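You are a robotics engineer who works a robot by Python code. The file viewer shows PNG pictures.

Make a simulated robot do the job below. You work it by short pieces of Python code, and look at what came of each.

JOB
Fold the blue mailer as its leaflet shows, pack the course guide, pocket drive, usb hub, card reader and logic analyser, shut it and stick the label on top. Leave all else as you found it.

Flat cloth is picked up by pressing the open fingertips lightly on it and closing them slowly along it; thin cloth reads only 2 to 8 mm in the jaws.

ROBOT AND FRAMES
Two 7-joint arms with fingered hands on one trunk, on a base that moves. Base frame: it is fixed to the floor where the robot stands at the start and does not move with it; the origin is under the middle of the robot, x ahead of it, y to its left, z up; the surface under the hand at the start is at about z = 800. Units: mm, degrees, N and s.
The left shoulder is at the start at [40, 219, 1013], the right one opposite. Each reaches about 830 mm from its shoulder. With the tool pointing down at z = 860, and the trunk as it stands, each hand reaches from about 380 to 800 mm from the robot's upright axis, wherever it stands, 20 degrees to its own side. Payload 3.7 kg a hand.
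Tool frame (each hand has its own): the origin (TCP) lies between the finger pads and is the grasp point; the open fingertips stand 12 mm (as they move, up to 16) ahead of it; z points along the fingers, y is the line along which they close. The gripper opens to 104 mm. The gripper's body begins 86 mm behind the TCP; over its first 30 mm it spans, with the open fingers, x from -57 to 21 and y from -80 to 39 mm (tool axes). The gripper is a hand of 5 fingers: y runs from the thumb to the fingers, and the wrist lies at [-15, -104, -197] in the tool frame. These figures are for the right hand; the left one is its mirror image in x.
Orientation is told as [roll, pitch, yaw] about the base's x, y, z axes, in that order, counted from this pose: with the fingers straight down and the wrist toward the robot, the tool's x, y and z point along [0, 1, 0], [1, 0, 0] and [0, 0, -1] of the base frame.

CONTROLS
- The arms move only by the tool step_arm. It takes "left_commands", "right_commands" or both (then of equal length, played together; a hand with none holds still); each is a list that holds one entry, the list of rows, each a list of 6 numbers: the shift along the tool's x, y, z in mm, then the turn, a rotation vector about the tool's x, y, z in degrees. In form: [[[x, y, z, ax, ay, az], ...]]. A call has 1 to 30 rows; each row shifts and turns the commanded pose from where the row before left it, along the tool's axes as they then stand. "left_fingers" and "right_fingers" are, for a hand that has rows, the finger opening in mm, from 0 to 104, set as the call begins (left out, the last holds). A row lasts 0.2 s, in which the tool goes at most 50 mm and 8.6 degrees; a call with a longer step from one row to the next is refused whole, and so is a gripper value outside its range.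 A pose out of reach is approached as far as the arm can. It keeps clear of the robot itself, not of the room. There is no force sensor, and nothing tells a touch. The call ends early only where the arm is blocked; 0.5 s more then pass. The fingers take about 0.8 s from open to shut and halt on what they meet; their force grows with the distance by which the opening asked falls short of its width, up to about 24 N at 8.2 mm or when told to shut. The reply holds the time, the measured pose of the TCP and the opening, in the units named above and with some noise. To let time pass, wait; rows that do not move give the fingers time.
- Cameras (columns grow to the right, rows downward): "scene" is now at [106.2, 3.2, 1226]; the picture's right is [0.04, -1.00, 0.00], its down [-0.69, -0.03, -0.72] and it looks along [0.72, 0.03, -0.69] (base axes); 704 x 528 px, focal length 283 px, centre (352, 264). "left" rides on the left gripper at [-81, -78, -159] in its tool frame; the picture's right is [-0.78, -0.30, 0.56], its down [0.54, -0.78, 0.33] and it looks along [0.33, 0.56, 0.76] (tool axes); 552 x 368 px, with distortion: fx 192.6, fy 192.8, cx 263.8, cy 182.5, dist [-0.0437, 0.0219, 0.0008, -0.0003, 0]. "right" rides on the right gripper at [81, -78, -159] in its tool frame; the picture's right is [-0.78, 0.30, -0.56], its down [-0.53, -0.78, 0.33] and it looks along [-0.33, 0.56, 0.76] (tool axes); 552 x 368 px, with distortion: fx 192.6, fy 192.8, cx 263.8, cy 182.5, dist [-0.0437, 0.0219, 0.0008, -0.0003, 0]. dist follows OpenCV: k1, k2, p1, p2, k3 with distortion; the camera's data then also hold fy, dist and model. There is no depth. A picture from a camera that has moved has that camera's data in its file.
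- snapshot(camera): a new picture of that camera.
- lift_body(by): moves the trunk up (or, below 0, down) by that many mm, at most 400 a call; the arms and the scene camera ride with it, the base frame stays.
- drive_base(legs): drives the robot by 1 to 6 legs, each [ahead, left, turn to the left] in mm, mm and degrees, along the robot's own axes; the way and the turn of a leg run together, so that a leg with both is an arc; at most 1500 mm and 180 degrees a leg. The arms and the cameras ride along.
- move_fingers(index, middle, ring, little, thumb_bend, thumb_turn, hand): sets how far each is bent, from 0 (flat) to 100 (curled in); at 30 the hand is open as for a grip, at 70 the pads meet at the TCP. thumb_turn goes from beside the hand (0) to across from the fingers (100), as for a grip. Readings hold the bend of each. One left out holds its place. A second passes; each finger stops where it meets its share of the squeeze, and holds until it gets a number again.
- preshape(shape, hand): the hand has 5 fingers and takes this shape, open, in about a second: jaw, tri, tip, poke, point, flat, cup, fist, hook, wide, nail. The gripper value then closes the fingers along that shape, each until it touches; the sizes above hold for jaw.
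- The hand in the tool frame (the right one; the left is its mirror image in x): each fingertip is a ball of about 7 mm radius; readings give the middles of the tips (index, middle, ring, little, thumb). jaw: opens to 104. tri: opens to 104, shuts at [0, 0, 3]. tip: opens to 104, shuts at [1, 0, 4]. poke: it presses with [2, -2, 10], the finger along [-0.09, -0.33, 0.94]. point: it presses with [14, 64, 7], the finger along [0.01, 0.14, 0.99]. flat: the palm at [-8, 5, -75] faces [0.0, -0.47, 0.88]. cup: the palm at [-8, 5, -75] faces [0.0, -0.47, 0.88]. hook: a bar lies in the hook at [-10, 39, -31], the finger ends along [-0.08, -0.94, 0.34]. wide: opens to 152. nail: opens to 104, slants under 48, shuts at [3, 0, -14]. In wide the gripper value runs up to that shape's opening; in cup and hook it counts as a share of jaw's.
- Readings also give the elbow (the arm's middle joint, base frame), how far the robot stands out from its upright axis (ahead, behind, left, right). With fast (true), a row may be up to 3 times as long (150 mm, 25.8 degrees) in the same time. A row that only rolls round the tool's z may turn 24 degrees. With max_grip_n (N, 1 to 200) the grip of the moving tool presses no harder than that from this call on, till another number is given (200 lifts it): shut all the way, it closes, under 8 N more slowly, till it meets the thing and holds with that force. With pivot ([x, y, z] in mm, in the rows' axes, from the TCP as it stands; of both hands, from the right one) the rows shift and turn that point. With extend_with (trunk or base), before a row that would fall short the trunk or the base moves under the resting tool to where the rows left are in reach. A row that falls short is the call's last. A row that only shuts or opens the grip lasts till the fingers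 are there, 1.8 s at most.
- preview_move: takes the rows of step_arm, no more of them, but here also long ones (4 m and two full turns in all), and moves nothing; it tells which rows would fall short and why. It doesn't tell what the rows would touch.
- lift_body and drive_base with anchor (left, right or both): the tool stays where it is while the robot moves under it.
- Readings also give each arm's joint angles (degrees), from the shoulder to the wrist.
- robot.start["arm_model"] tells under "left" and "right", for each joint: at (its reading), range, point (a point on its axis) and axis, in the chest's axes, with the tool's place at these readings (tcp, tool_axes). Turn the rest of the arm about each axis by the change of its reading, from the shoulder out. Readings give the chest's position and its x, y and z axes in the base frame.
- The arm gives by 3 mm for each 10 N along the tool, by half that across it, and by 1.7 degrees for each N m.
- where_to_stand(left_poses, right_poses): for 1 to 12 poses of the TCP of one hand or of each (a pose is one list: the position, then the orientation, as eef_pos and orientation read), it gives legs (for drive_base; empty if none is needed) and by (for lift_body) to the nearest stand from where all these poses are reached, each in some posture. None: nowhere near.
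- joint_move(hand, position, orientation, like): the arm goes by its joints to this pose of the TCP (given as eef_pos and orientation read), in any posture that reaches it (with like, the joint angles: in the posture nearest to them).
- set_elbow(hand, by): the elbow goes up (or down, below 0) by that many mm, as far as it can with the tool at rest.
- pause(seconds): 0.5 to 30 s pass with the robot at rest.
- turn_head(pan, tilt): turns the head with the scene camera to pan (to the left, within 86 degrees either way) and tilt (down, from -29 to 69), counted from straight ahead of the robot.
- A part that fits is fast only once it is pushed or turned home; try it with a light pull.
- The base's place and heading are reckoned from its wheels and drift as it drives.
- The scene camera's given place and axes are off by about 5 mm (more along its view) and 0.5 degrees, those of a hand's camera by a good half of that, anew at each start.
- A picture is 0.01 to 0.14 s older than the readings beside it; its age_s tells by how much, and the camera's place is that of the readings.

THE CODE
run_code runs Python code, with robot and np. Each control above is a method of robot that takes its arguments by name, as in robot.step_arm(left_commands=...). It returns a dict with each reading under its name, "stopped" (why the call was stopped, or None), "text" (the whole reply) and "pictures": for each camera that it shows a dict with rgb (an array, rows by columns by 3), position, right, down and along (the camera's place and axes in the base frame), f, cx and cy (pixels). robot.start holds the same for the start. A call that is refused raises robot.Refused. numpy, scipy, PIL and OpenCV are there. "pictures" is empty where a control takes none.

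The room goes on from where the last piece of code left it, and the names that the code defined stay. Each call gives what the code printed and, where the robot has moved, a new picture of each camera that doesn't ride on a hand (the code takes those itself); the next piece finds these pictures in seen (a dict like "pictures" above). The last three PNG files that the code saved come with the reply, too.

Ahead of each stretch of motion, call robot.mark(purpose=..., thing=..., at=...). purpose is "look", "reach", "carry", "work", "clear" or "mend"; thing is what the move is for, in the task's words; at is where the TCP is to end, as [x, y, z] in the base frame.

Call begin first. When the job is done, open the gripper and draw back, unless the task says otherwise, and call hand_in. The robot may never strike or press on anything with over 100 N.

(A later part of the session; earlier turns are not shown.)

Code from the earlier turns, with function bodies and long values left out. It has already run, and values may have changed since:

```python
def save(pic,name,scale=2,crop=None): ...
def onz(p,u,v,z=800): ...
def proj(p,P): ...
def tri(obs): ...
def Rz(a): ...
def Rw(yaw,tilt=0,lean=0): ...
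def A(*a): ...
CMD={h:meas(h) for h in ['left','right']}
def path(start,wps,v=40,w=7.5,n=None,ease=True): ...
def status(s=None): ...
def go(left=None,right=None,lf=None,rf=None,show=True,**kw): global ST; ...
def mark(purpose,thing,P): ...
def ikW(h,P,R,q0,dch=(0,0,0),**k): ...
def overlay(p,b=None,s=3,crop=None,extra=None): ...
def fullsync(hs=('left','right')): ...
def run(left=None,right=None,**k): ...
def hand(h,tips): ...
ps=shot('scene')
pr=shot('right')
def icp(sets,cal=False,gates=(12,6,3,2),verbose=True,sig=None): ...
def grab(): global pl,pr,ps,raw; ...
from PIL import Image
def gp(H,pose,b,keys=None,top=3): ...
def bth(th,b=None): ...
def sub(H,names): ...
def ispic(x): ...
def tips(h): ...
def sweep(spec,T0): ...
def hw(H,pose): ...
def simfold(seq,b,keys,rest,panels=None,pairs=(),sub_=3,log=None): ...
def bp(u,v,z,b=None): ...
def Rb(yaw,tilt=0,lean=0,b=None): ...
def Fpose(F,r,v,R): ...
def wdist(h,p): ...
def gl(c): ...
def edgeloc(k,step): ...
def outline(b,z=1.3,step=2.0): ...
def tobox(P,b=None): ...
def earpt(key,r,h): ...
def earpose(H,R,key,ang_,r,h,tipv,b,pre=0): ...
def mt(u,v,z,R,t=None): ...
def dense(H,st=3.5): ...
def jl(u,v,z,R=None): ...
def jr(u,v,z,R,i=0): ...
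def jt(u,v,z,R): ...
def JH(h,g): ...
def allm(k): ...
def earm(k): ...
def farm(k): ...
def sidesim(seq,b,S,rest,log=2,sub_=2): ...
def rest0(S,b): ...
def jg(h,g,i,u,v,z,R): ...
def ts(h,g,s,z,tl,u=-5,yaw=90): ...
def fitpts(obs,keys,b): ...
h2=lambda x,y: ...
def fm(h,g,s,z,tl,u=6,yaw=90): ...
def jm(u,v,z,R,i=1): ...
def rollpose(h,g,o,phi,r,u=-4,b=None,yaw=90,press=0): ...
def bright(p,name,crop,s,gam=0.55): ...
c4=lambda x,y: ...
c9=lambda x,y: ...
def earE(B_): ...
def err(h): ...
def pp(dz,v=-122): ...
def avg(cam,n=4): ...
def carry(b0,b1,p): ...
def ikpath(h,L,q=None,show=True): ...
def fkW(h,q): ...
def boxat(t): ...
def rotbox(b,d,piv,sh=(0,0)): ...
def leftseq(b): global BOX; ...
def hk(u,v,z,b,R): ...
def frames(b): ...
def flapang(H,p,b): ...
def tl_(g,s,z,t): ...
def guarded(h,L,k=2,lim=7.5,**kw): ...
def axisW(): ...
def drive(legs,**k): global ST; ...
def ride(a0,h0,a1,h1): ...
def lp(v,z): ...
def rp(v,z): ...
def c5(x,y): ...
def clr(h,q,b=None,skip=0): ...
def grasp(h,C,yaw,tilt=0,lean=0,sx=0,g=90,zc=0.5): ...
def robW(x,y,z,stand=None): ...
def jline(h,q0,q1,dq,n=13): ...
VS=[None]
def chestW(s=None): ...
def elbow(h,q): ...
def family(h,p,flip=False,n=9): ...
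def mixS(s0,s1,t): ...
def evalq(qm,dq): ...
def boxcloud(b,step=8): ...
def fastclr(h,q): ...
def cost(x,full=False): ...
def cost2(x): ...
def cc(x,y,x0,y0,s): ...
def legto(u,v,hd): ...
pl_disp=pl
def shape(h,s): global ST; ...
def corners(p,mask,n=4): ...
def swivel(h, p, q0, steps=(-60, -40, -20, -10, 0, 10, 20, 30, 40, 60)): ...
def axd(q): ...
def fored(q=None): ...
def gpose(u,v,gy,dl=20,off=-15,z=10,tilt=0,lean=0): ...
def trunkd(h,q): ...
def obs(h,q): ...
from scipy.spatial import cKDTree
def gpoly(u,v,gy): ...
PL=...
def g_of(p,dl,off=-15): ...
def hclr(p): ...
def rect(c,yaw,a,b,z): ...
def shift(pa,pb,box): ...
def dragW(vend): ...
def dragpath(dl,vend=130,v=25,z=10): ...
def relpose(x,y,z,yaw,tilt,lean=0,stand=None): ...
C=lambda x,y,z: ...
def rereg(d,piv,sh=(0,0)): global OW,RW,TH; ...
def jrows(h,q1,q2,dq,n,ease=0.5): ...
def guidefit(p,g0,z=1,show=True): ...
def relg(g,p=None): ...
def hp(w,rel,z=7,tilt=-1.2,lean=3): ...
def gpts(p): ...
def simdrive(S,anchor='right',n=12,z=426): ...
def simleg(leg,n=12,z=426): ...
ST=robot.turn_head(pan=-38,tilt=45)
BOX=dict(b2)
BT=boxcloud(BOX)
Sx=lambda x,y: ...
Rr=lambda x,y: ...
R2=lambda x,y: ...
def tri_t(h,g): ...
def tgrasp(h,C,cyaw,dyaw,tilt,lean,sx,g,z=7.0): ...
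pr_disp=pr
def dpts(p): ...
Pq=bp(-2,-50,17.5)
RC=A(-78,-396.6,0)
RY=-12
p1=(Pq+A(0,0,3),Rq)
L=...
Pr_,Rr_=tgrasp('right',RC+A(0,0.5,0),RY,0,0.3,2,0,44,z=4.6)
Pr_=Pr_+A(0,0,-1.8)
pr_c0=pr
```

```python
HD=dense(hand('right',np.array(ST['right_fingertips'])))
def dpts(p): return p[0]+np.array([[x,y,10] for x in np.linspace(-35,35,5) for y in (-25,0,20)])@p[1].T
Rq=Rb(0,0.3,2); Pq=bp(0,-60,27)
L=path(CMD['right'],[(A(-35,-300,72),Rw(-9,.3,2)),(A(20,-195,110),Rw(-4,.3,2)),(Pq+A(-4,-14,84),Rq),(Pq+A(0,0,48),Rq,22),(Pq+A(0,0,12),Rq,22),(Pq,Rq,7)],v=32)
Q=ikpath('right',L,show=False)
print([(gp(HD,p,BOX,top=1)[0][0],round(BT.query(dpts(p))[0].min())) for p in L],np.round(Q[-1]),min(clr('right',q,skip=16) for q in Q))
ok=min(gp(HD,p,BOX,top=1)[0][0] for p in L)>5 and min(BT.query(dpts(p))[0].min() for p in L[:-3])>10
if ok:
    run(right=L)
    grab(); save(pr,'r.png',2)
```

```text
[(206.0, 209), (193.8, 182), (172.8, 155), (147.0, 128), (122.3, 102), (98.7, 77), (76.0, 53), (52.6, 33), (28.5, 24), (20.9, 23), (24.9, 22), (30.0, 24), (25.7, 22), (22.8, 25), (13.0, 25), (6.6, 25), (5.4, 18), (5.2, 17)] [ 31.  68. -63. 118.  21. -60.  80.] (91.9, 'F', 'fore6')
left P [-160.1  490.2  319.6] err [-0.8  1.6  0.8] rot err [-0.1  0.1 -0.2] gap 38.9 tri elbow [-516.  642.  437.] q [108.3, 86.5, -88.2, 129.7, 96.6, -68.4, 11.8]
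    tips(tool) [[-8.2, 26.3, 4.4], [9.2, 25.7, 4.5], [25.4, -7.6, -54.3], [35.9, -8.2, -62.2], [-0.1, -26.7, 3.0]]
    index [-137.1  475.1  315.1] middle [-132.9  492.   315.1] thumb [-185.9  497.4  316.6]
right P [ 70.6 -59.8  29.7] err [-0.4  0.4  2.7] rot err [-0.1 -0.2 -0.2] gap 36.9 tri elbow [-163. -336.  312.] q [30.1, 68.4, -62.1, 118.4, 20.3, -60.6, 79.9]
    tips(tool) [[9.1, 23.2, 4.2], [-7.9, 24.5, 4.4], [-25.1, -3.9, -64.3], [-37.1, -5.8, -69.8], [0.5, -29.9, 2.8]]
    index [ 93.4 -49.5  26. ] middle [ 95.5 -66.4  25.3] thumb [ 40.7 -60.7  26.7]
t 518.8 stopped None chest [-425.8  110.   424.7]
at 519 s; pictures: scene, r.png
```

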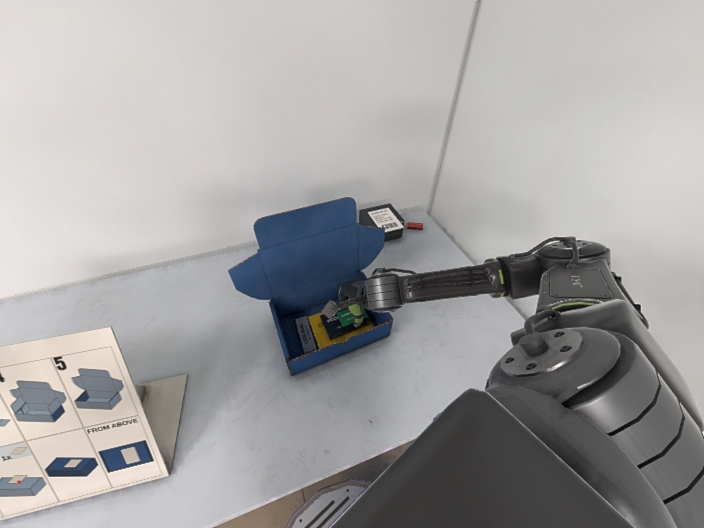

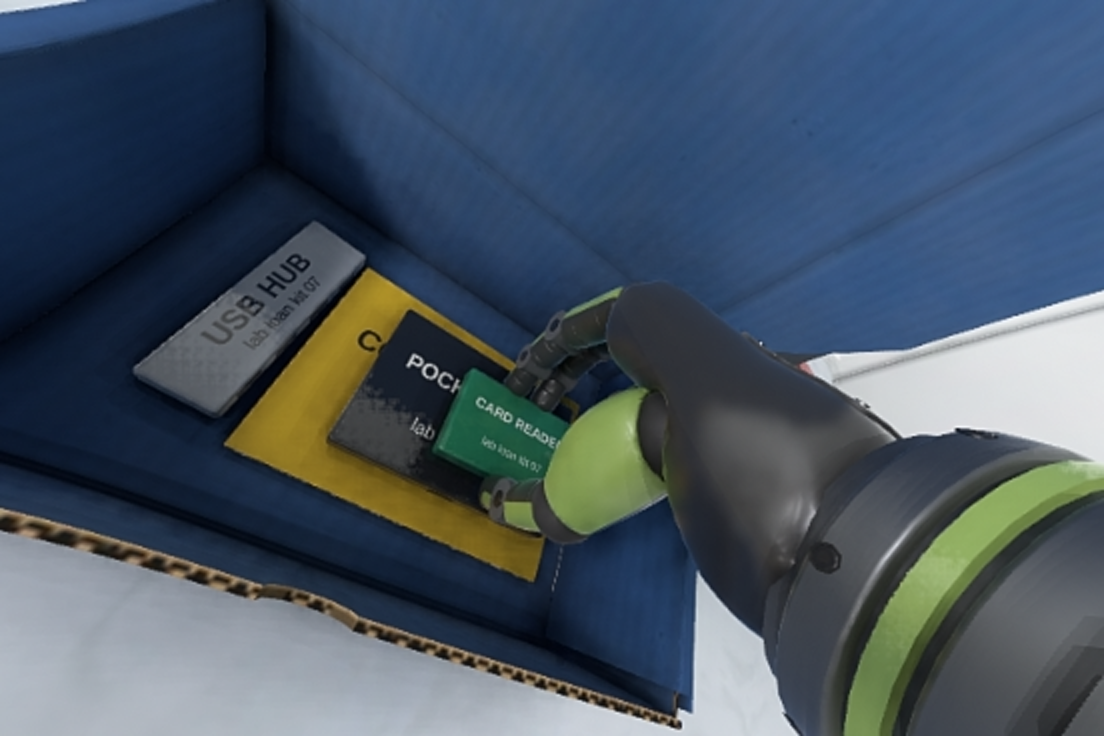

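```python
bright(pr_disp,'r.png',(135,0,295,120),7,0.7)
print(pl_disp['position'], proj(pl_disp,[(329,-223,0),(329,-340,0),(450,-340,0)]))
c=proj(pl_disp,[(350,-280,50)])[0].astype(int); print(c)
bright(pl_disp,'l.png',(max(0,c[0]-70),max(0,c[1]-55),c[0]+70,c[1]+55),7,0.7)
bright(ps,'s.png',(350,195,430,250),13,0.7)
```

```text
[118.73 300.04 383.85] [[425.17 221.24]
 [437.44 199.17]
 [393.8  198.56]]
[418 194]
at 519 s; pictures: r.png, l.png, s.png
```

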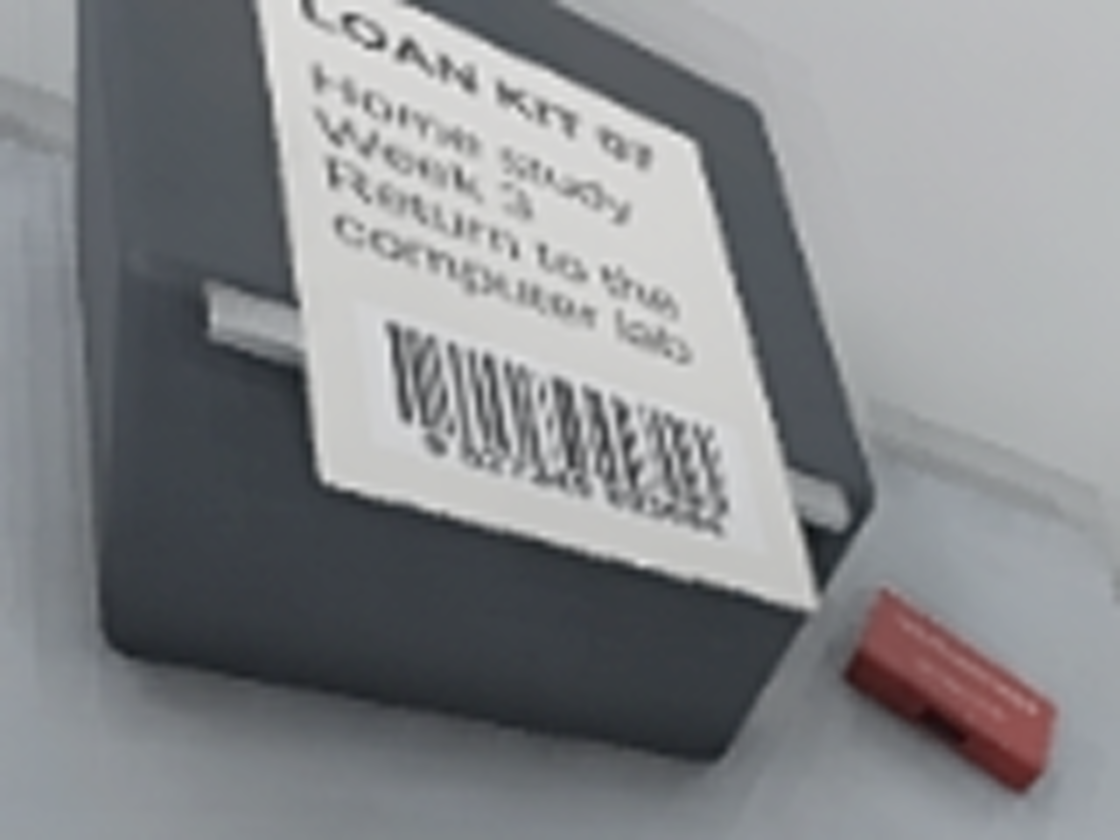

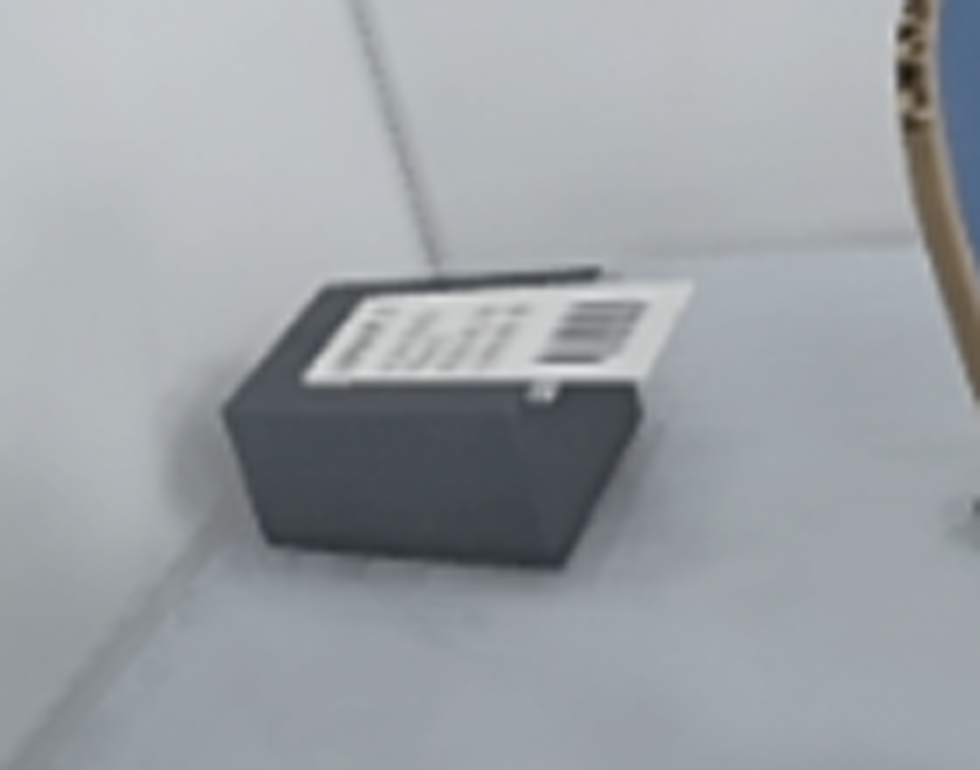

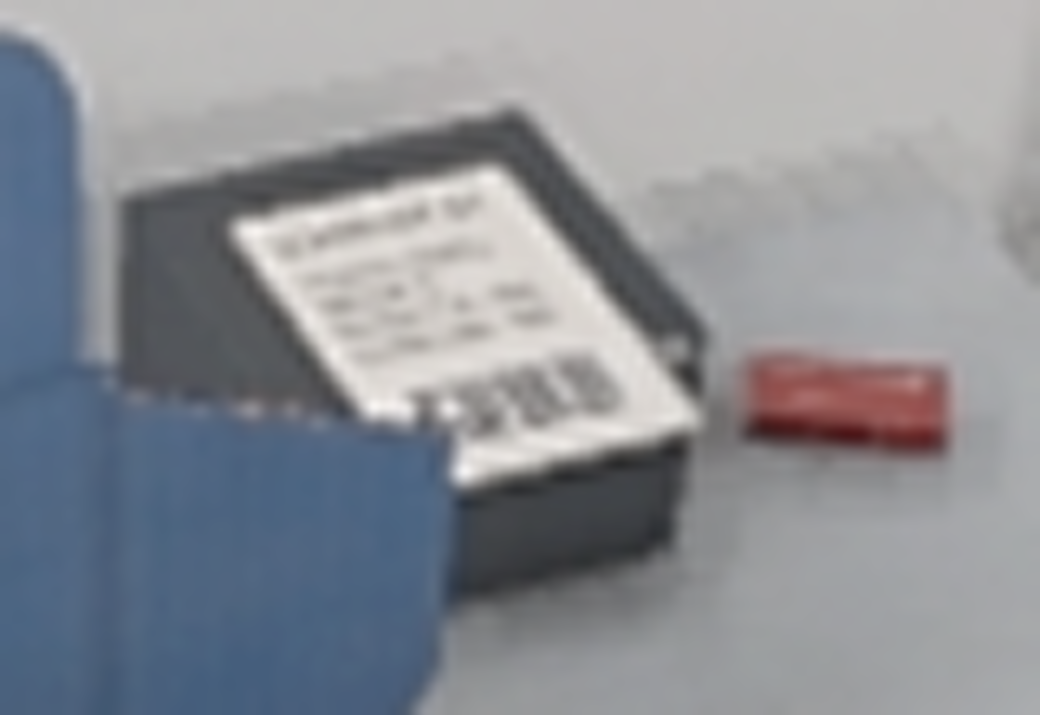

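```python
Rr=lambda x,y:(pr_disp,*cc(x,y,135,0,7)); Ll=lambda x,y:(pl_disp,*cc(x,y,c[0]-70,c[1]-55,7)); Sx=lambda x,y:(ps,*cc(x,y,350,195,13))
F_={'label FR':[Rr(820,610),Ll(695,281),Sx(705,425)],'label FL':[Rr(322,482),Ll(657,380)],'label BR':[Rr(697,140),Ll(365,297),Sx(503,165)],'label BL':[Ll(302,381),Sx(228,222)],
'disp FRtop':[Rr(875,495),Ll(603,268),Sx(708,325)],'disp BRtop':[Rr(757,100),Ll(325,285),Sx(518,105)],'disp BLtop':[Ll(222,410),Sx(122,203)],'disp FLtop':[Rr(130,262),Ll(520,410)],'disp FLbot':[Rr(112,655),Ll(565,570)],'disp FRbot':[Rr(720,762),Sx(675,548)],'bar L':[Rr(208,315),Ll(545,395)]}
DP={}
for k,v in F_.items():
    X,e=tri(v); DP[k]=X; print(k,np.round(X,1),np.round(e,1))
Aa=[tri([Rr(*a),Sx(*b)]) for a,b in zip([(885,590),(1058,710),(1040,765),(848,655)],[(752,352),(948,368),(948,425),(745,412)])]; print([(np.round(x,1),np.round(e,1)) for x,e in Aa])
print(np.round([onz(*Rr(*a),9) for a in [(885,590),(1058,710),(1040,765),(848,655)]],1),onz(*Rr(1025,795),-1),onz(*Rr(845,682),-1))
```

```text
label FR [ 289.7 -318.1   76.2] [1.9 2.  0.9]
label FL [ 286.3 -243.9   76. ] [0.3 0.3]
label BR [ 404.9 -318.6   76.5] [2.8 2.  1.6]
label BL [ 400.3 -236.4   81.8] [0.4 0.4]
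disp FRtop [ 322.8 -336.7   76.1] [2.6 0.9 2.1]
disp BRtop [ 428.4 -335.2   76.3] [2.9 1.6 2.6]
disp BLtop [ 425.5 -216.9   77.5] [1. 1.]
disp FLtop [ 320.9 -223.9   73.9] [1.4 1.4]
disp FLbot [ 320.9 -223.8    3.6] [1.3 1.3]
disp FRbot [ 298.3 -321.6   28.6] [1.4 1.4]
bar L [ 315.1 -232.8   74.8] [1.9 1.9]
[(array([ 410. , -409.8,  -11.6]), array([1.8, 1.8])), (array([ 357.4, -438.3,   11.1]), array([2.3, 2.3])), (array([ 334. , -423.7,   12.9]), array([1.7, 1.7])), (array([ 420.1, -418. ,  -43.8]), array([2.2, 2.2]))]
[[ 381.9 -392.2    9. ]
 [ 356.3 -439.2    9. ]
 [ 335.7 -426.6    9. ]
 [ 356.4 -375.4    9. ]] [ 334.71 -428.64   -1.  ] [ 358.6  -380.51   -1.  ]
at 519 s; pictures: none, as the robot has not moved
```

```python
AC=A(358,-408.5,0); AY=-29
DISP=cKDTree(np.array([(u,v,z) for u in np.linspace(322,432,12) for v in np.linspace(-340,-220,13) for z in np.linspace(0,76,8)]+[(u,v,76) for u in np.linspace(286,322,5) for v in np.linspace(-320,-240,9)]))
Pa,Ra=tgrasp('right',AC,AY,0,0.3,2,0,24,z=5)
H40=dense(hand('right',tri_t('right',44)))
def dclr(H,p):
    S=H[0]; d=DISP.query(S[:,:3]@p[1].T+p[0])[0]-S[:,3]; return round(d.min()),H[1][d.argmin()]
print(dclr(H40,(Pa,Ra)))
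for st in [(-385,-55,26),(-390,-80,22),(-385,-100,18),(-400,-70,30),(-380,-120,14)]:
    VS[0]=(*st,426)
    for q3 in (-100,-70):
        q,e=ikW('right',Pa,Ra,np.array([-q3*.8,50,q3,55,50,-40,70.]))
        print(st,np.round(q),round(e),np.round(elbow('right',q)),clr('right',q,skip=16))
VS[0]=None
```

```text
(36, 'thenar')
(-385, -55, 26) [  67.   62. -103.   50.   62.  -34.   72.] 0 [   6. -409.  357.] (86, 'wallR', 'fore0')
(-385, -55, 26) [ 51.  61. -72.  50.  51. -41.  65.] 0 [  -9. -415.  326.] (80, 'wallR', 'fore0')
(-390, -80, 22) [  68.   53. -101.   46.   61.  -37.   71.] 0 [   1. -418.  345.] (77, 'wallR', 'fore0')
(-390, -80, 22) [ 56.  52. -73.  46.  48. -44.  64.] 0 [ -13. -422.  315.] (73, 'wallR', 'fore0')
(-385, -100, 18) [  69.   45. -100.   44.   59.  -40.   72.] 0 [  -0. -428.  339.] (67, 'wallR', 'fore0')
(-385, -100, 18) [ 59.  45. -74.  44.  45. -46.  64.] 0 [ -14. -432.  309.] (63, 'wallR', 'fore0')
(-400, -70, 30) [  66.   64. -103.   49.   64.  -34.   73.] 0 [   8. -408.  360.] (87, 'wallR', 'fore0')
(-400, -70, 30) [ 50.  64. -72.  50.  53. -40.  66.] 0 [  -8. -416.  330.] (79, 'wallR', 'fore0')
(-380, -120, 14) [  70.   38. -100.   41.   58.  -42.   72.] 0 [  -2. -435.  334.] (60, 'wallR', 'fore0')
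(-380, -120, 14) [ 61.  37. -75.  41.  43. -47.  65.] 0 [ -14. -437.  304.] (58, 'wallR', 'fore0')
at 519 s; pictures: none, as the robot has not moved
```

```python
p1=(Pq+A(0,0,3.5),Rq)
L=path(p1,[(Pq+A(0,1,30),Rq,25),(Pq+A(-6,-4,80),Rq),(A(10,-165,118),Rw(-22,0,1))],v=45)
H50=dense(hand('right',tri_t('right',52)))
print([gp(H50,p,BOX,top=1)[0][:3] for p in L])
mark('clear','card reader',L[-1][0])
go(right=[p1],rf=52,show=False)
run(right=L,max_grip_n=200)
leg=legto(-392,-62,27); print(leg)
q,mn=simleg(leg,8); VS[0]=None
grab(); bright(ps,'s.png',(240,250,420,390),5,0.8)
```

```text
[(8.5, 'iR', 'little1'), (18.8, 'lid', 'middle1'), (27.4, 'lid', 'middle1'), (33.3, 'iR', 'middle3'), (26.1, 'iR', 'middle3'), (28.8, 'oR', 'thumb3'), (36.7, 'oR', 'thumb3')]
left P [-159.9  489.3  319.1] err [-0.5  0.8  0.3] rot err [-0.1  0.1 -0.2] gap 38.9 tri elbow [-516.  642.  437.] q [108.3, 86.5, -88.1, 129.7, 96.7, -68.4, 11.8]
    tips(tool) [[-8.2, 26.3, 4.4], [9.2, 25.7, 4.5], [25.4, -7.6, -54.3], [35.9, -8.2, -62.2], [-0.1, -26.7, 3.0]]
    index [-136.8  474.2  314.6] middle [-132.6  491.1  314.6] thumb [-185.6  496.6  316.1]
right P [   8.6 -165.5  119.3] err [-1.4 -0.5  1.3] rot err [ 0.5 -0.1 -0.1] gap 52.4 tri elbow [-214. -386.  430.] q [27.6, 93.6, -57.8, 138.2, 29.4, -71.3, 104.4]
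    tips(tool) [[8.5, 32.3, 3.8], [-8.7, 33.1, 4.3], [-24.7, -6.9, -54.7], [-36.2, -8.2, -62.1], [-0.5, -34.2, 3.0]]
    index [  41.8 -169.6  115.7] middle [  36.  -185.9  114.7] thumb [ -23.3 -153.   116.3]
t 522.1 stopped None chest [-424.7  110.9  425.5]
[-36.9, -174.0, 9.2]
[-422.   91.   19.] [  20. -175.  121.] (44.6, 'oR', 'thumb') (133, 'leaflet', 'ring')
[-419.   69.   20.] [  29. -189.  121.] (49.2, 'oR', 'thumb') (136, 'leaflet', 'ring')
[-415.   47.   21.] [  37. -202.  121.] (57.4, 'oR', 'thumb') (139, 'leaflet', 'ring')
[-412.   25.   22.] [  46. -214.  121.] (43, 'wallR', 'fore0') (141, 'leaflet', 'ring')
[-407.    3.   24.] [  55. -227.  121.] (26, 'wallR', 'fore0') (143, 'leaflet', 'ring')
[-403.  -19.   25.] [  64. -239.  121.] (10, 'wallR', 'fore0') (145, 'leaflet', 'ring')
[-398.  -40.   26.] [  73. -252.  121.] (-6, 'wallR', 'fore0') (146, 'leaflet', 'ring')
[-392.  -62.   27.] [  83. -264.  121.] (-22, 'wallR', 'fore0') (147, 'leaflet', 'ring')
at 522 s; pictures: scene, s.png
```

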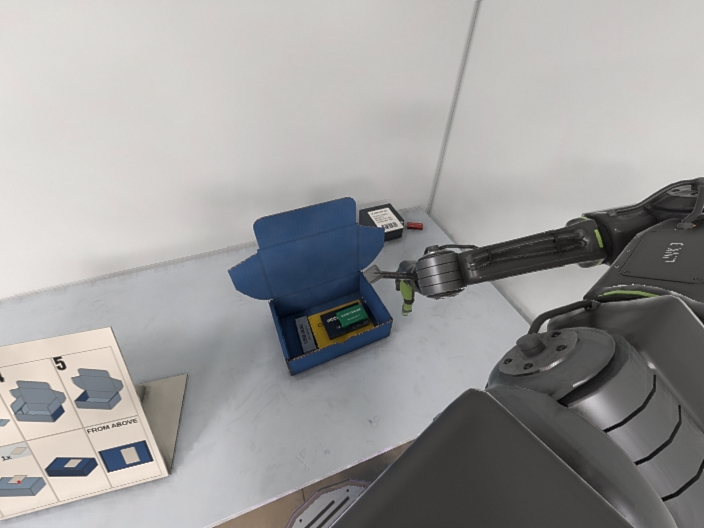

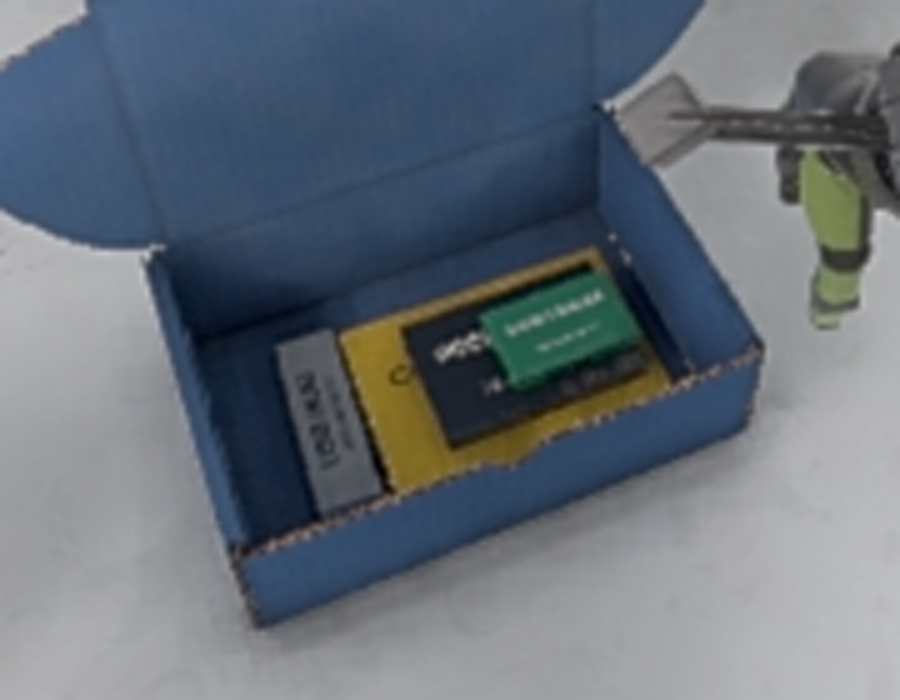

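```python
SR=(-388,-12,30)
VS[0]=(*SR,426); C1,R1=chestW(); VS[0]=None; C0,R0c=chestW(); C0=A(C0[0],C0[1],426); R0c=Rz(axisW()[1]); C0=A(*axisW()[0],426)+R0c@A(5,0,0)
ph=(Pa+A(-22,-8,100),Ra)
pt_=(C0+R0c@(R1.T@(ph[0]-C1)),R0c@R1.T@ph[1]); print(np.round(pt_[0]))
L=path(CMD['right'],[(A(90,-300,118),Rw(-32)),pt_],v=45)
Q=ikpath('right',L,show=False); print(np.round(Q[-1]),[clr('right',q)[0] for q in Q],[dclr(H50,p)[0] for p in L])
leg=legto(*SR); print(leg)
def simleg(leg,n=12,z=426,qs=None):
    a0,h0=axisW(); q={h:np.array(ST[h+'_joint angles']) for h in ('left','right')}; q.update(qs or {}); p=A(a0[0],a0[1],0); mn=1e9
    for i in range(n):
        p=p+Rz(h0+leg[2]*(i+.5)/n)@A(leg[0],leg[1],0)/n; VS[0]=(p[0],p[1],h0+leg[2]*(i+1)/n,z)
        c1,c2=clr('right',q['right']),clr('left',q['left']); d=dclr(H50,fkW('right',q['right'])); mn=min(mn,c1[0],c2[0],d[0])
        print(np.round(VS[0][:3]),np.round(fkW('right',q['right'])[0]),c1,c2,d)
    return q,mn
q,mn=simleg(leg,6,qs={'right':Q[-1]})
print(np.round(ikW('right',Pa,Ra,Q[-1])[0])); VS[0]=None
```

```text
[ 198. -436.  109.]
[ 35.  81. -48.  67.  58. -49.  58.] [45.5, 64.3, 94.4, 98.7, 84.2, 82.9, 83, 50, 35] [224, 202, 182, 161, 141, 129, 125, 132, 140]
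[-17.5, -128.9, 12.2]
[-420.   91.   20.] [ 225. -433.  110.] (38, 'wallR', 'little') (138, 'leaflet', 'ring') (122, 'thumb3')
[-415.   70.   22.] [ 248. -431.  110.] (41, 'wallR', 'little') (145, 'leaflet', 'ring') (107, 'thumb3')
[-409.   49.   24.] [ 271. -428.  110.] (45, 'wallR', 'little') (152, 'leaflet', 'ring') (95, 'thumb3')
[-403.   29.   26.] [ 294. -424.  110.] (49, 'wallR', 'little') (158, 'leaflet', 'index') (84, 'thumb3')
[-396.    8.   28.] [ 317. -420.  110.] (54, 'wallR', 'little') (163, 'leaflet', 'index') (69, 'thumb3')
[-388.  -12.   30.] [ 339. -414.  110.] (61, 'wallR', 'little') (168, 'leaflet', 'index') (59, 'thumb3')
[ 36.  65. -50.  46.  54. -39.  52.]
at 522 s; pictures: none, as the robot has not moved
```

```python
pt2=(pt_[0]+A(5,25,5),pt_[1])
L=path(CMD['right'],[(A(90,-295,118),Rw(-32)),pt2],v=45)
mark('reach','logic analyser',Pa)
run(right=L,rf=44,show=False)
drive([leg]); fullsync(); status()
ST=robot.turn_head(pan=-48,tilt=42)
grab(); b2=icp([([raw[0]],BOX,['u','v','yaw'])])
ex=np.vstack([rect(AC,AY,24,55,9),PL.data,np.array([A(-227,v,-2) for v in range(-480,700,10)]),[DP['label FR'],DP['label FL']]])
Image.fromarray(overlay(ps,BOX,2,None,ex)).save('s.png'); Image.fromarray(overlay(pr,BOX,2,None,ex)).save('r.png')
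```

```text
axis [-389.   -16.3] heading 30.35 stopped None
left P [-208.7  407.3  319.9] err [ 1.4 -0.   1.1] rot err [-0.1  0.  -0.1] gap 38.9 tri elbow [-593.  481.  437.] q [108.3, 86.5, -88.2, 129.7, 96.6, -68.4, 11.8]
    tips(tool) [[-8.2, 26.3, 4.4], [9.2, 25.7, 4.5], [25.4, -7.6, -54.3], [35.9, -8.2, -62.2], [-0.1, -26.7, 3.0]]
    index [-182.9  397.6  315.4] middle [-182.5  415.   315.4] thumb [-235.3  408.7  316.9]
right P [ 339.3 -395.6  111.1] err [ 1.3 -1.9 -1.2] rot err [ 0.2  0.2 -0.2] gap 43.1 tri elbow [ -41. -431.  382.] q [38.2, 81.0, -51.2, 70.7, 55.1, -51.8, 62.0]
    tips(tool) [[8.4, 29.4, 3.5], [-8.9, 28.7, 4.2], [-24.7, -6.9, -54.7], [-37.3, -8.2, -62.4], [0.3, -30.3, 3.3]]
    index [ 369.2 -402.3  107.9] middle [ 360.3 -417.1  106.6] thumb [ 312.9 -380.7  107.8]
t 526.3 stopped None chest [-385.4  -21.2  425.1]
u 67.6(0.4) v 0.6(0.3) yaw 3.2(0.1)
  n,px [(596, 0.44)]
at 527 s; pictures: scene, s.png, r.png
```

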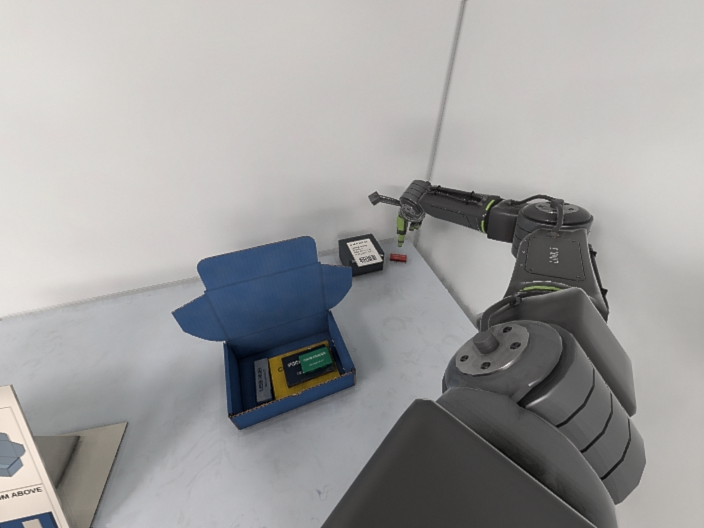

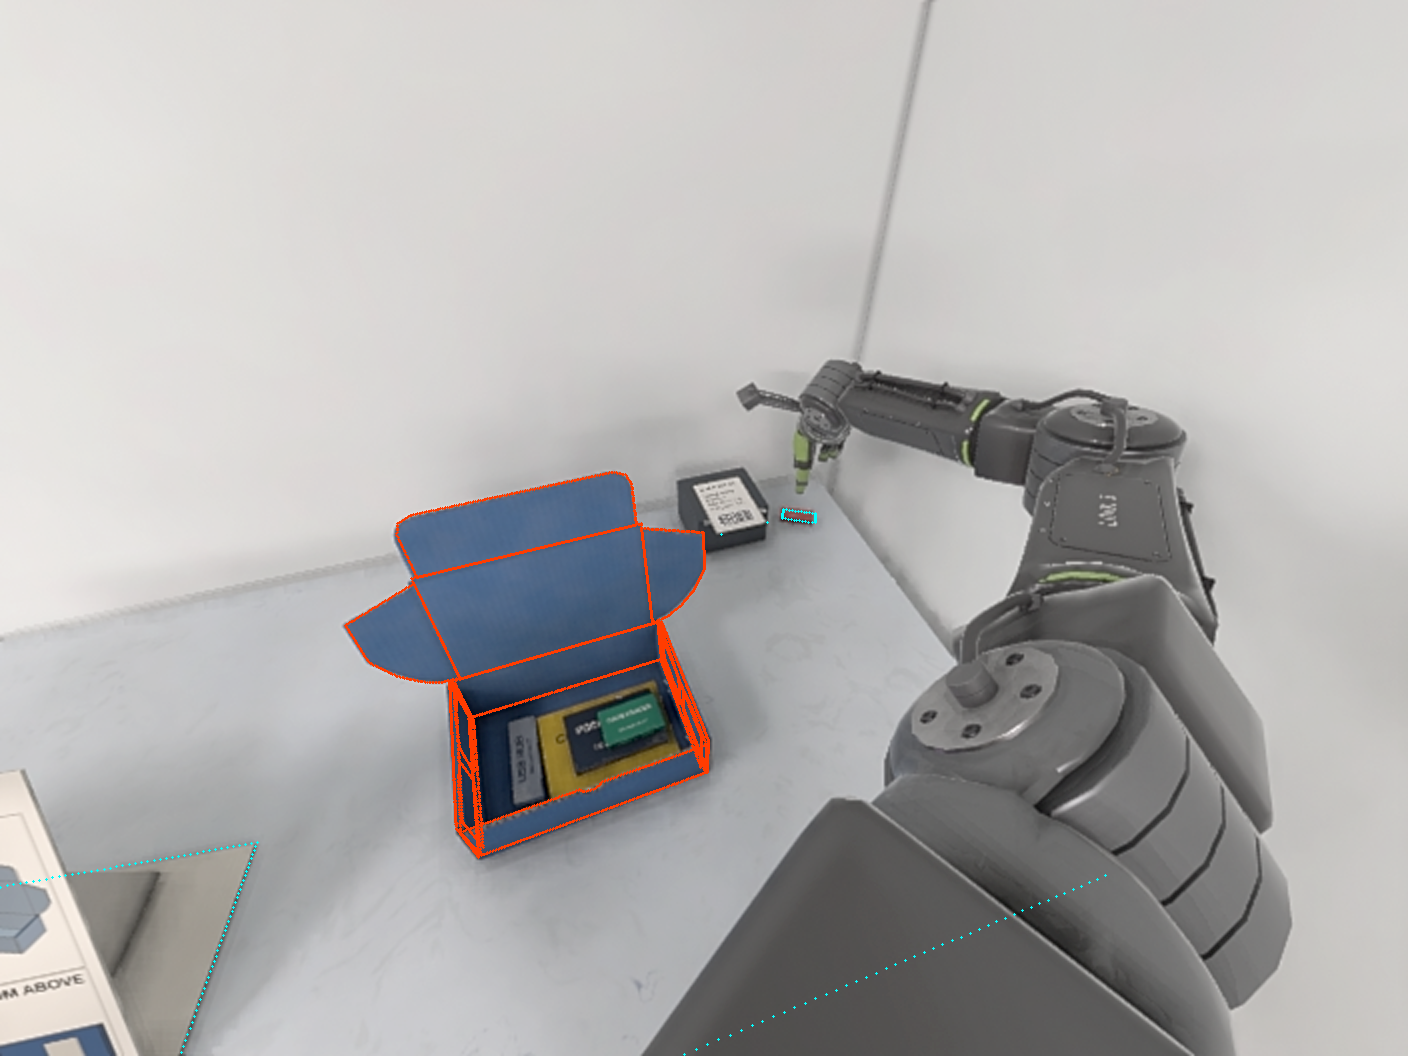

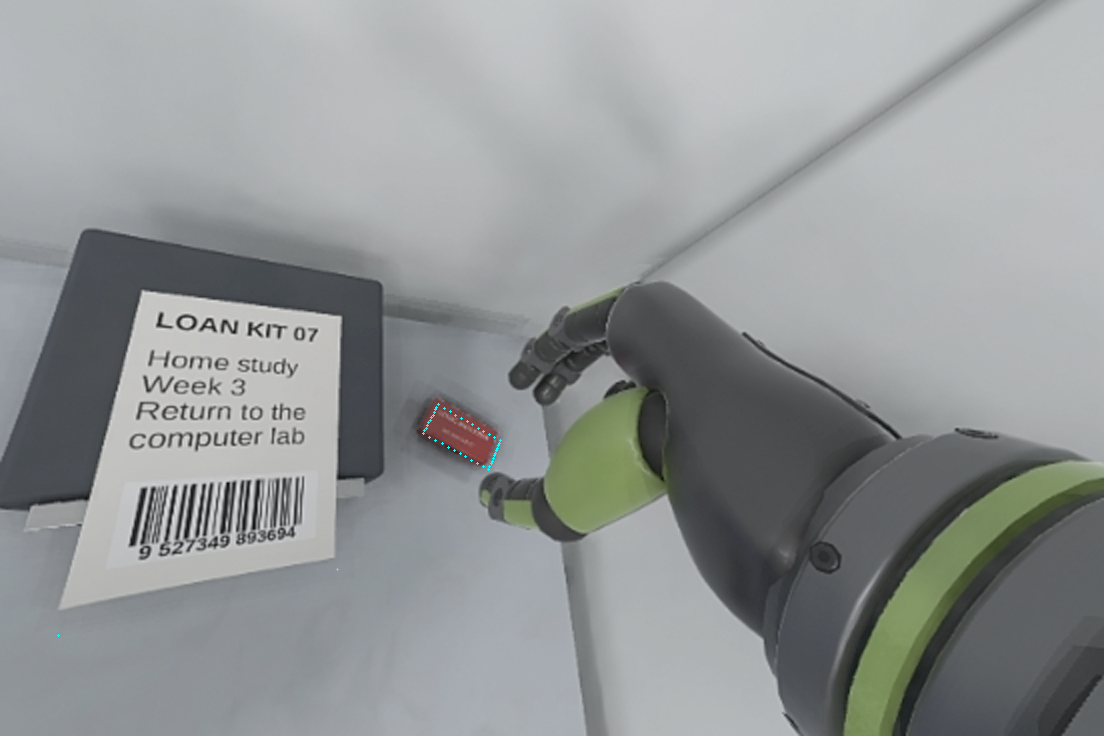

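```python
pr_lab=pr; ps_lab=ps; BOX=dict(b2); BT=boxcloud(BOX)
bright(pr,'r.png',(200,188,262,244),14,0.8)
bright(ps,'s.png',(335,228,415,282),13,0.8)
R2=lambda x,y:(pr_lab,x/2-.5,y/2-.5)
for z in (74,76,78):
    X=np.array([onz(*R2(*a),z) for a in [(142,291),(341,317),(335,557),(59,609)]]); print(z,np.round(X[:,:2],1).tolist(),[round(np.linalg.norm(X[i]-X[i-1]),1) for i in range(4)])
print([np.round(onz(*R2(*a),75),1) for a in [(25,530),(363,496),(31,506),(363,478),(383,472),(380,283),(85,230)]])
```

```text
74 [[406.7, -239.9], [407.6, -315.4], [294.5, -317.4], [293.3, -241.8]] [np.float64(113.4), np.float64(75.5), np.float64(113.1), np.float64(75.7)]
76 [[405.7, -240.4], [406.5, -315.1], [294.6, -317.2], [293.5, -242.3]] [np.float64(112.2), np.float64(74.7), np.float64(111.9), np.float64(74.9)]
78 [[404.6, -240.9], [405.5, -314.9], [294.7, -316.9], [293.6, -242.8]] [np.float64(111.1), np.float64(73.9), np.float64(110.8), np.float64(74.1)]
[array([ 317.4, -230.2,   75. ]), array([ 318.2, -328. ,   75. ]), array([ 324.4, -229.7,   75. ]), array([ 326.1, -327.8,   75. ]), array([ 328.3, -336.7,   75. ]), array([ 431.8, -334.2,   75. ]), array([ 430. , -220.3,   75. ])]
at 527 s; pictures: r.png, s.png
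```

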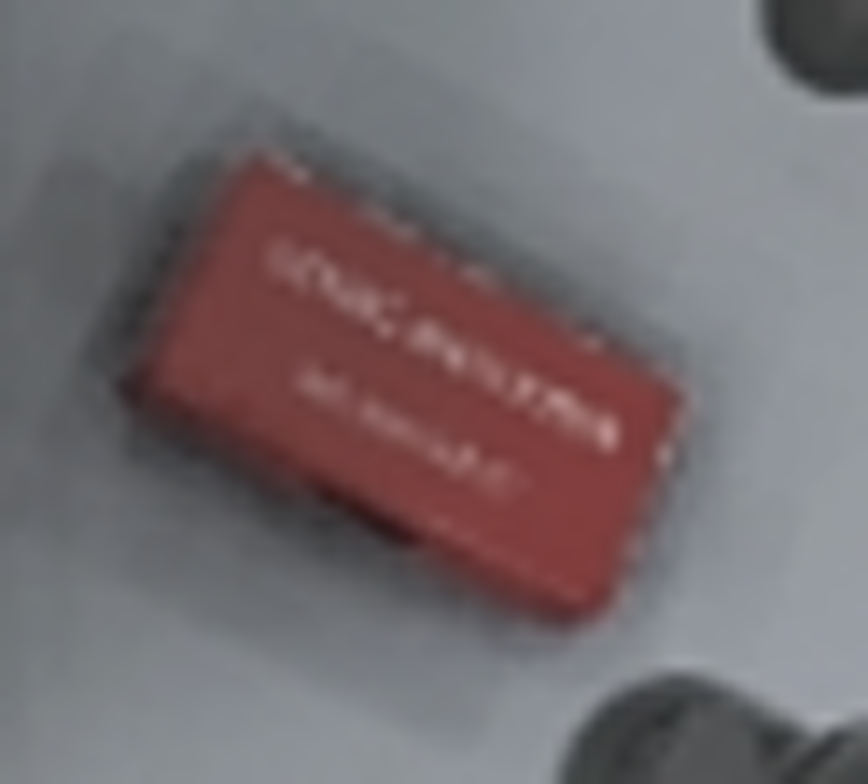

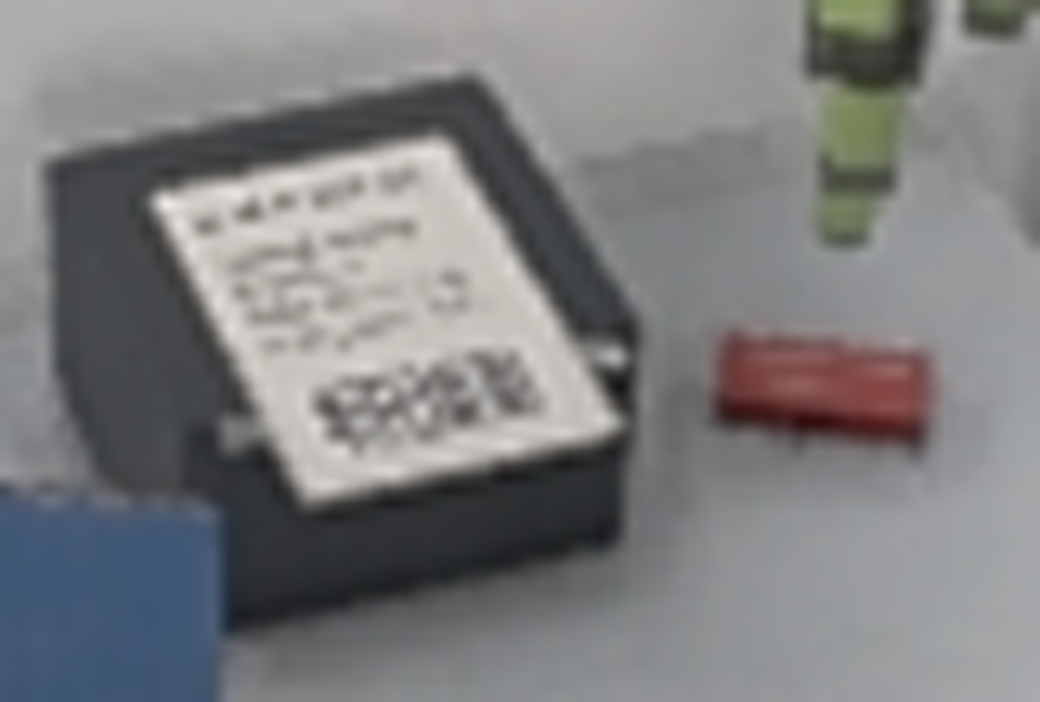

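```python
Sx=lambda x,y:(ps_lab,*cc(x,y,335,228,13)); R3=lambda x,y:(pr_lab,*cc(x,y,200,188,14))
LB=[tri([R2(*a),Sx(*b)]) for a,b in zip([(142,291),(341,317),(335,557),(59,609)],[(148,195),(445,135),(628,425),(303,508)])]; print([(np.round(x,1),np.round(e,1)) for x,e in LB])
Aa=[tri([R3(*a),Sx(*b)]) for a,b in zip([(255,145),(695,385),(600,612),(135,370)],[(725,332),(935,352),(927,412),(715,392)])]; print([(np.round(x,1),np.round(e,1)) for x,e in Aa])
X=np.array([onz(*R3(*a),9) for a in [(255,145),(695,385),(600,612),(135,370)]]); AC=X.mean(0)*A(1,1,0); AY=np.degrees(np.arctan2(*(X[0]+X[3]-X[2]-X[1])[1::-1]))-90
print(AC,AY,[round(np.linalg.norm(X[i]-X[i-1]),1) for i in range(4)])
Pa,Ra=tgrasp('right',AC,AY,0,0.3,2,0,27,z=5.0); print(dclr(H50,(Pa,Ra)))
L=path(CMD['right'],[(Pa+A(-3,-1,45),Ra),(Pa+A(0,0,12),Ra,20),(Pa,Ra,7)],v=30)
Q=ikpath('right',L,show=False); print(np.round(Q[-1]),[dclr(H50,p)[0] for p in L],clr('right',Q[-1],skip=16))
run(right=L)
print(np.round((tips('right')-AC)@Rz(AY),1))
grab(); bright(pr,'r.png',(170,135,340,305),6,0.9)
```

```text
[(array([ 408.3, -238.3,   74.2]), array([2., 2.])), (array([ 405.2, -314.2,   79.2]), array([0.7, 0.7])), (array([ 294.4, -317.8,   75.2]), array([0.5, 0.5])), (array([ 293.6, -240.2,   71. ]), array([1., 1.]))]
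[(array([ 387.6, -388.9,   10. ]), array([0.1, 0.1])), (array([ 362.1, -437.4,   11.4]), array([0.2, 0.2])), (array([ 337.8, -422.5,   14.6]), array([0.7, 0.7])), (array([ 363.2, -375. ,   12.8]), array([0.4, 0.4]))]
[ 363.33 -407.01    0.  ] -27.452149059381348 [np.float64(27.2), np.float64(55.5), np.float64(27.9), np.float64(55.0)]
(35, 'thenar')
[ 38.  65. -53.  45.  55. -38.  51.] [39, 37, 36, 35, 35, 34, 35] (114, 'wallR', 'fore0')
left P [-210.7  407.9  318.9] err [-0.7  0.6  0.1] rot err [-0.2 -0.1 -0.1] gap 38.9 tri elbow [-595.  481.  438.] q [108.3, 86.5, -88.2, 129.7, 96.6, -68.4, 11.8]
    tips(tool) [[-8.2, 26.3, 4.4], [9.2, 25.7, 4.5], [25.4, -7.6, -54.3], [35.9, -8.2, -62.2], [-0.1, -26.7, 3.0]]
    index [-184.9  398.1  314.5] middle [-184.5  415.6  314.4] thumb [-237.4  409.3  315.9]
right P [ 363.4 -408.5   11. ] err [ 0.1 -1.5  2.1] rot err [-0.1  0.  -0.2] gap 42.9 tri elbow [ -14. -378.  315.] q [37.3, 65.4, -51.3, 45.3, 54.9, -38.5, 50.7]
    tips(tool) [[8.4, 29.4, 3.5], [-8.9, 28.7, 4.2], [-24.7, -6.9, -54.7], [-37.3, -8.2, -62.4], [0.3, -30.3, 3.3]]
    index [ 393.4 -414.6    7.9] middle [ 384.8 -429.6    6.7] thumb [ 336.8 -394.1    7.6]
t 529.1 stopped None chest [-388.   -19.8  424.6]
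[[ 30.2   7.1   7.9]
 [ 29.5 -10.1   6.7]
 [ -6.6 -27.7  64.8]
 [ -7.9 -40.6  72.1]
 [-29.5  -0.8   7.6]]
at 529 s; pictures: scene, r.png
```

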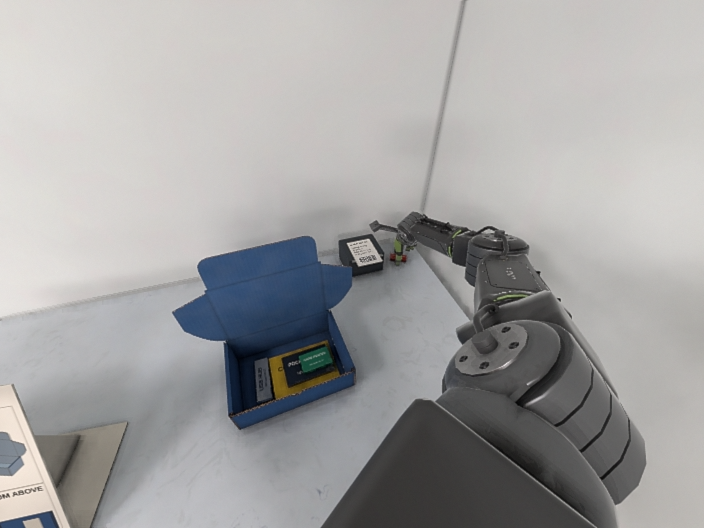

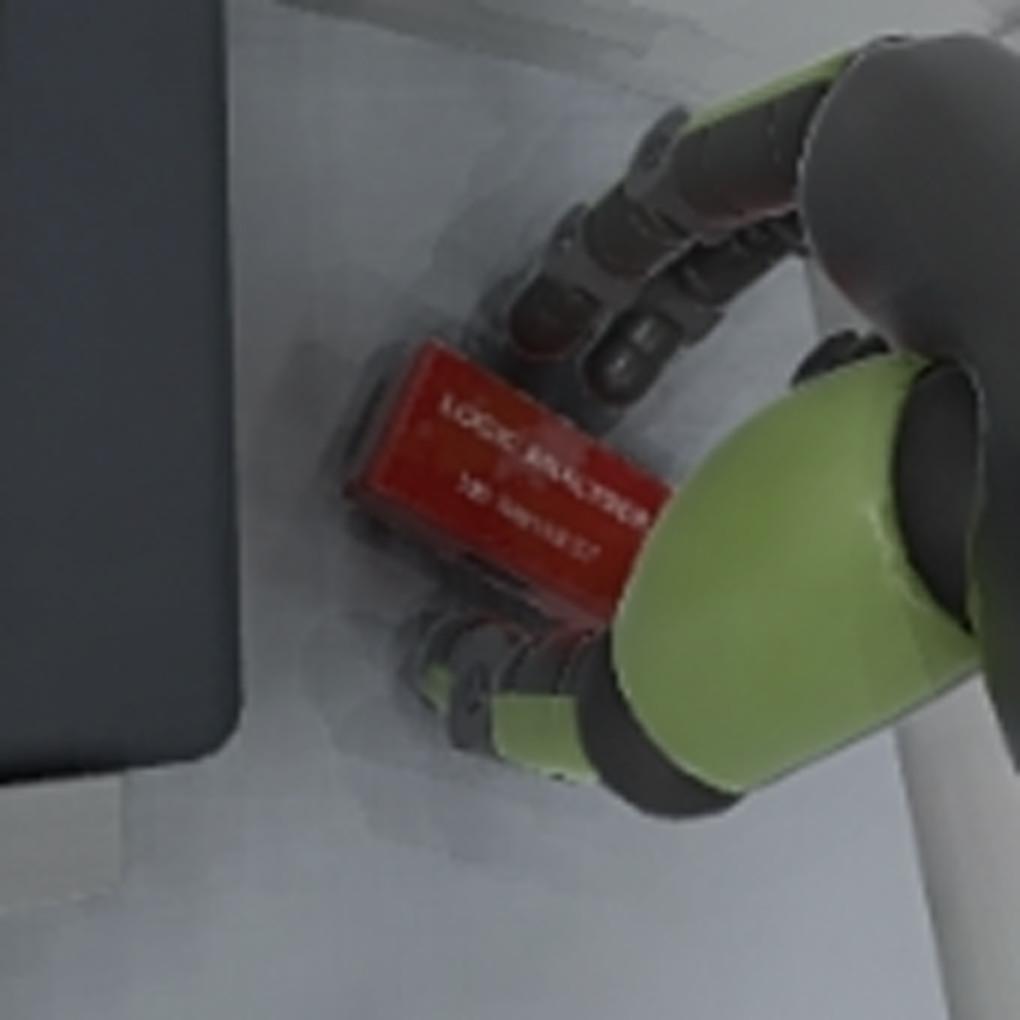

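```python
go(right=[(Pa+A(0,0,-0.5),Ra)],rf=10,max_grip_n=15)
grab(); pr_a0=pr
if 18<ST['right_finger_gap']<34:
    mark('carry','logic analyser',bp(0,31,26))
    run(right=[(Pa+A(0,0,3),Ra),(Pa+A(0,0,9),Ra),(Pa+A(-2,0,16),Ra),(Pa+A(-10,0,23),Ra),(Pa+A(-22,0,28),Ra)])
    grab(); print(shift(pr_a0,pr,(236,198,266,232)))
bright(pr,'r.png',(170,135,340,305),5,0.9)
bright(ps,'s.png',(235,330,365,430),8,0.7)
```

```text
left P [-210.4  407.8  318.7] err [-0.4  0.5 -0.1] rot err [-0.2 -0.1 -0. ] gap 38.9 tri elbow [-595.  481.  438.] q [108.3, 86.5, -88.2, 129.7, 96.6, -68.4, 11.8]
    tips(tool) [[-8.2, 26.3, 4.4], [9.2, 25.7, 4.5], [25.4, -7.6, -54.3], [35.9, -8.2, -62.2], [-0.1, -26.7, 3.0]]
    index [-184.6  398.1  314.3] middle [-184.2  415.6  314.2] thumb [-237.1  409.2  315.7]
right P [ 364.  -407.8   13.5] err [ 0.7 -0.8  5.1] rot err [-0.1 -0.2 -0.1] gap 22.2 tri elbow [ -14. -381.  317.] q [37.4, 65.4, -51.3, 45.4, 54.5, -38.5, 50.9]
    tips(tool) [[9.2, 17.9, 5.7], [-8.1, 17.6, 3.4], [-24.7, -6.9, -54.7], [-37.3, -8.2, -62.4], [0.0, -21.3, 3.3]]
    index [ 384.3 -407.7    8.3] middle [ 375.9 -423.    10. ] thumb [ 345.2 -397.8   10. ]
t 529.8 stopped None chest [-387.6  -19.8  424.5]
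left P [-209.1  407.5  319.6] err [0.9 0.2 0.8] rot err [-0.2  0.  -0.1] gap 38.9 tri elbow [-592.  479.  440.] q [108.3, 86.5, -88.2, 129.8, 96.6, -68.4, 11.9]
    tips(tool) [[-8.2, 26.3, 4.4], [9.2, 25.7, 4.5], [25.4, -7.6, -54.3], [35.9, -8.2, -62.2], [-0.1, -26.7, 3.0]]
    index [-183.4  397.8  315.2] middle [-183.   415.2  315.1] thumb [-235.8  409.   316.6]
right P [ 342.  -408.2   36.6] err [ 0.7 -1.2 -0.3] rot err [-0.1  0.  -0.1] gap 22.4 tri elbow [ -34. -414.  345.] q [32.3, 73.8, -51.0, 59.7, 53.4, -41.6, 60.0]
    tips(tool) [[9.0, 16.9, 4.1], [-9.4, 18.1, 2.5], [-25.6, -4.7, -65.7], [-36.9, -5.0, -69.9], [-0.5, -20.0, 3.9]]
    index [ 361.2 -408.    32.9] middle [ 353.8 -424.9   33.9] thumb [ 324.1 -399.3   32.6]
t 531.9 stopped None chest [-385.8  -20.5  424.8]
[ 1.76 -0.44]
at 532 s; pictures: scene, r.png, s.png
```

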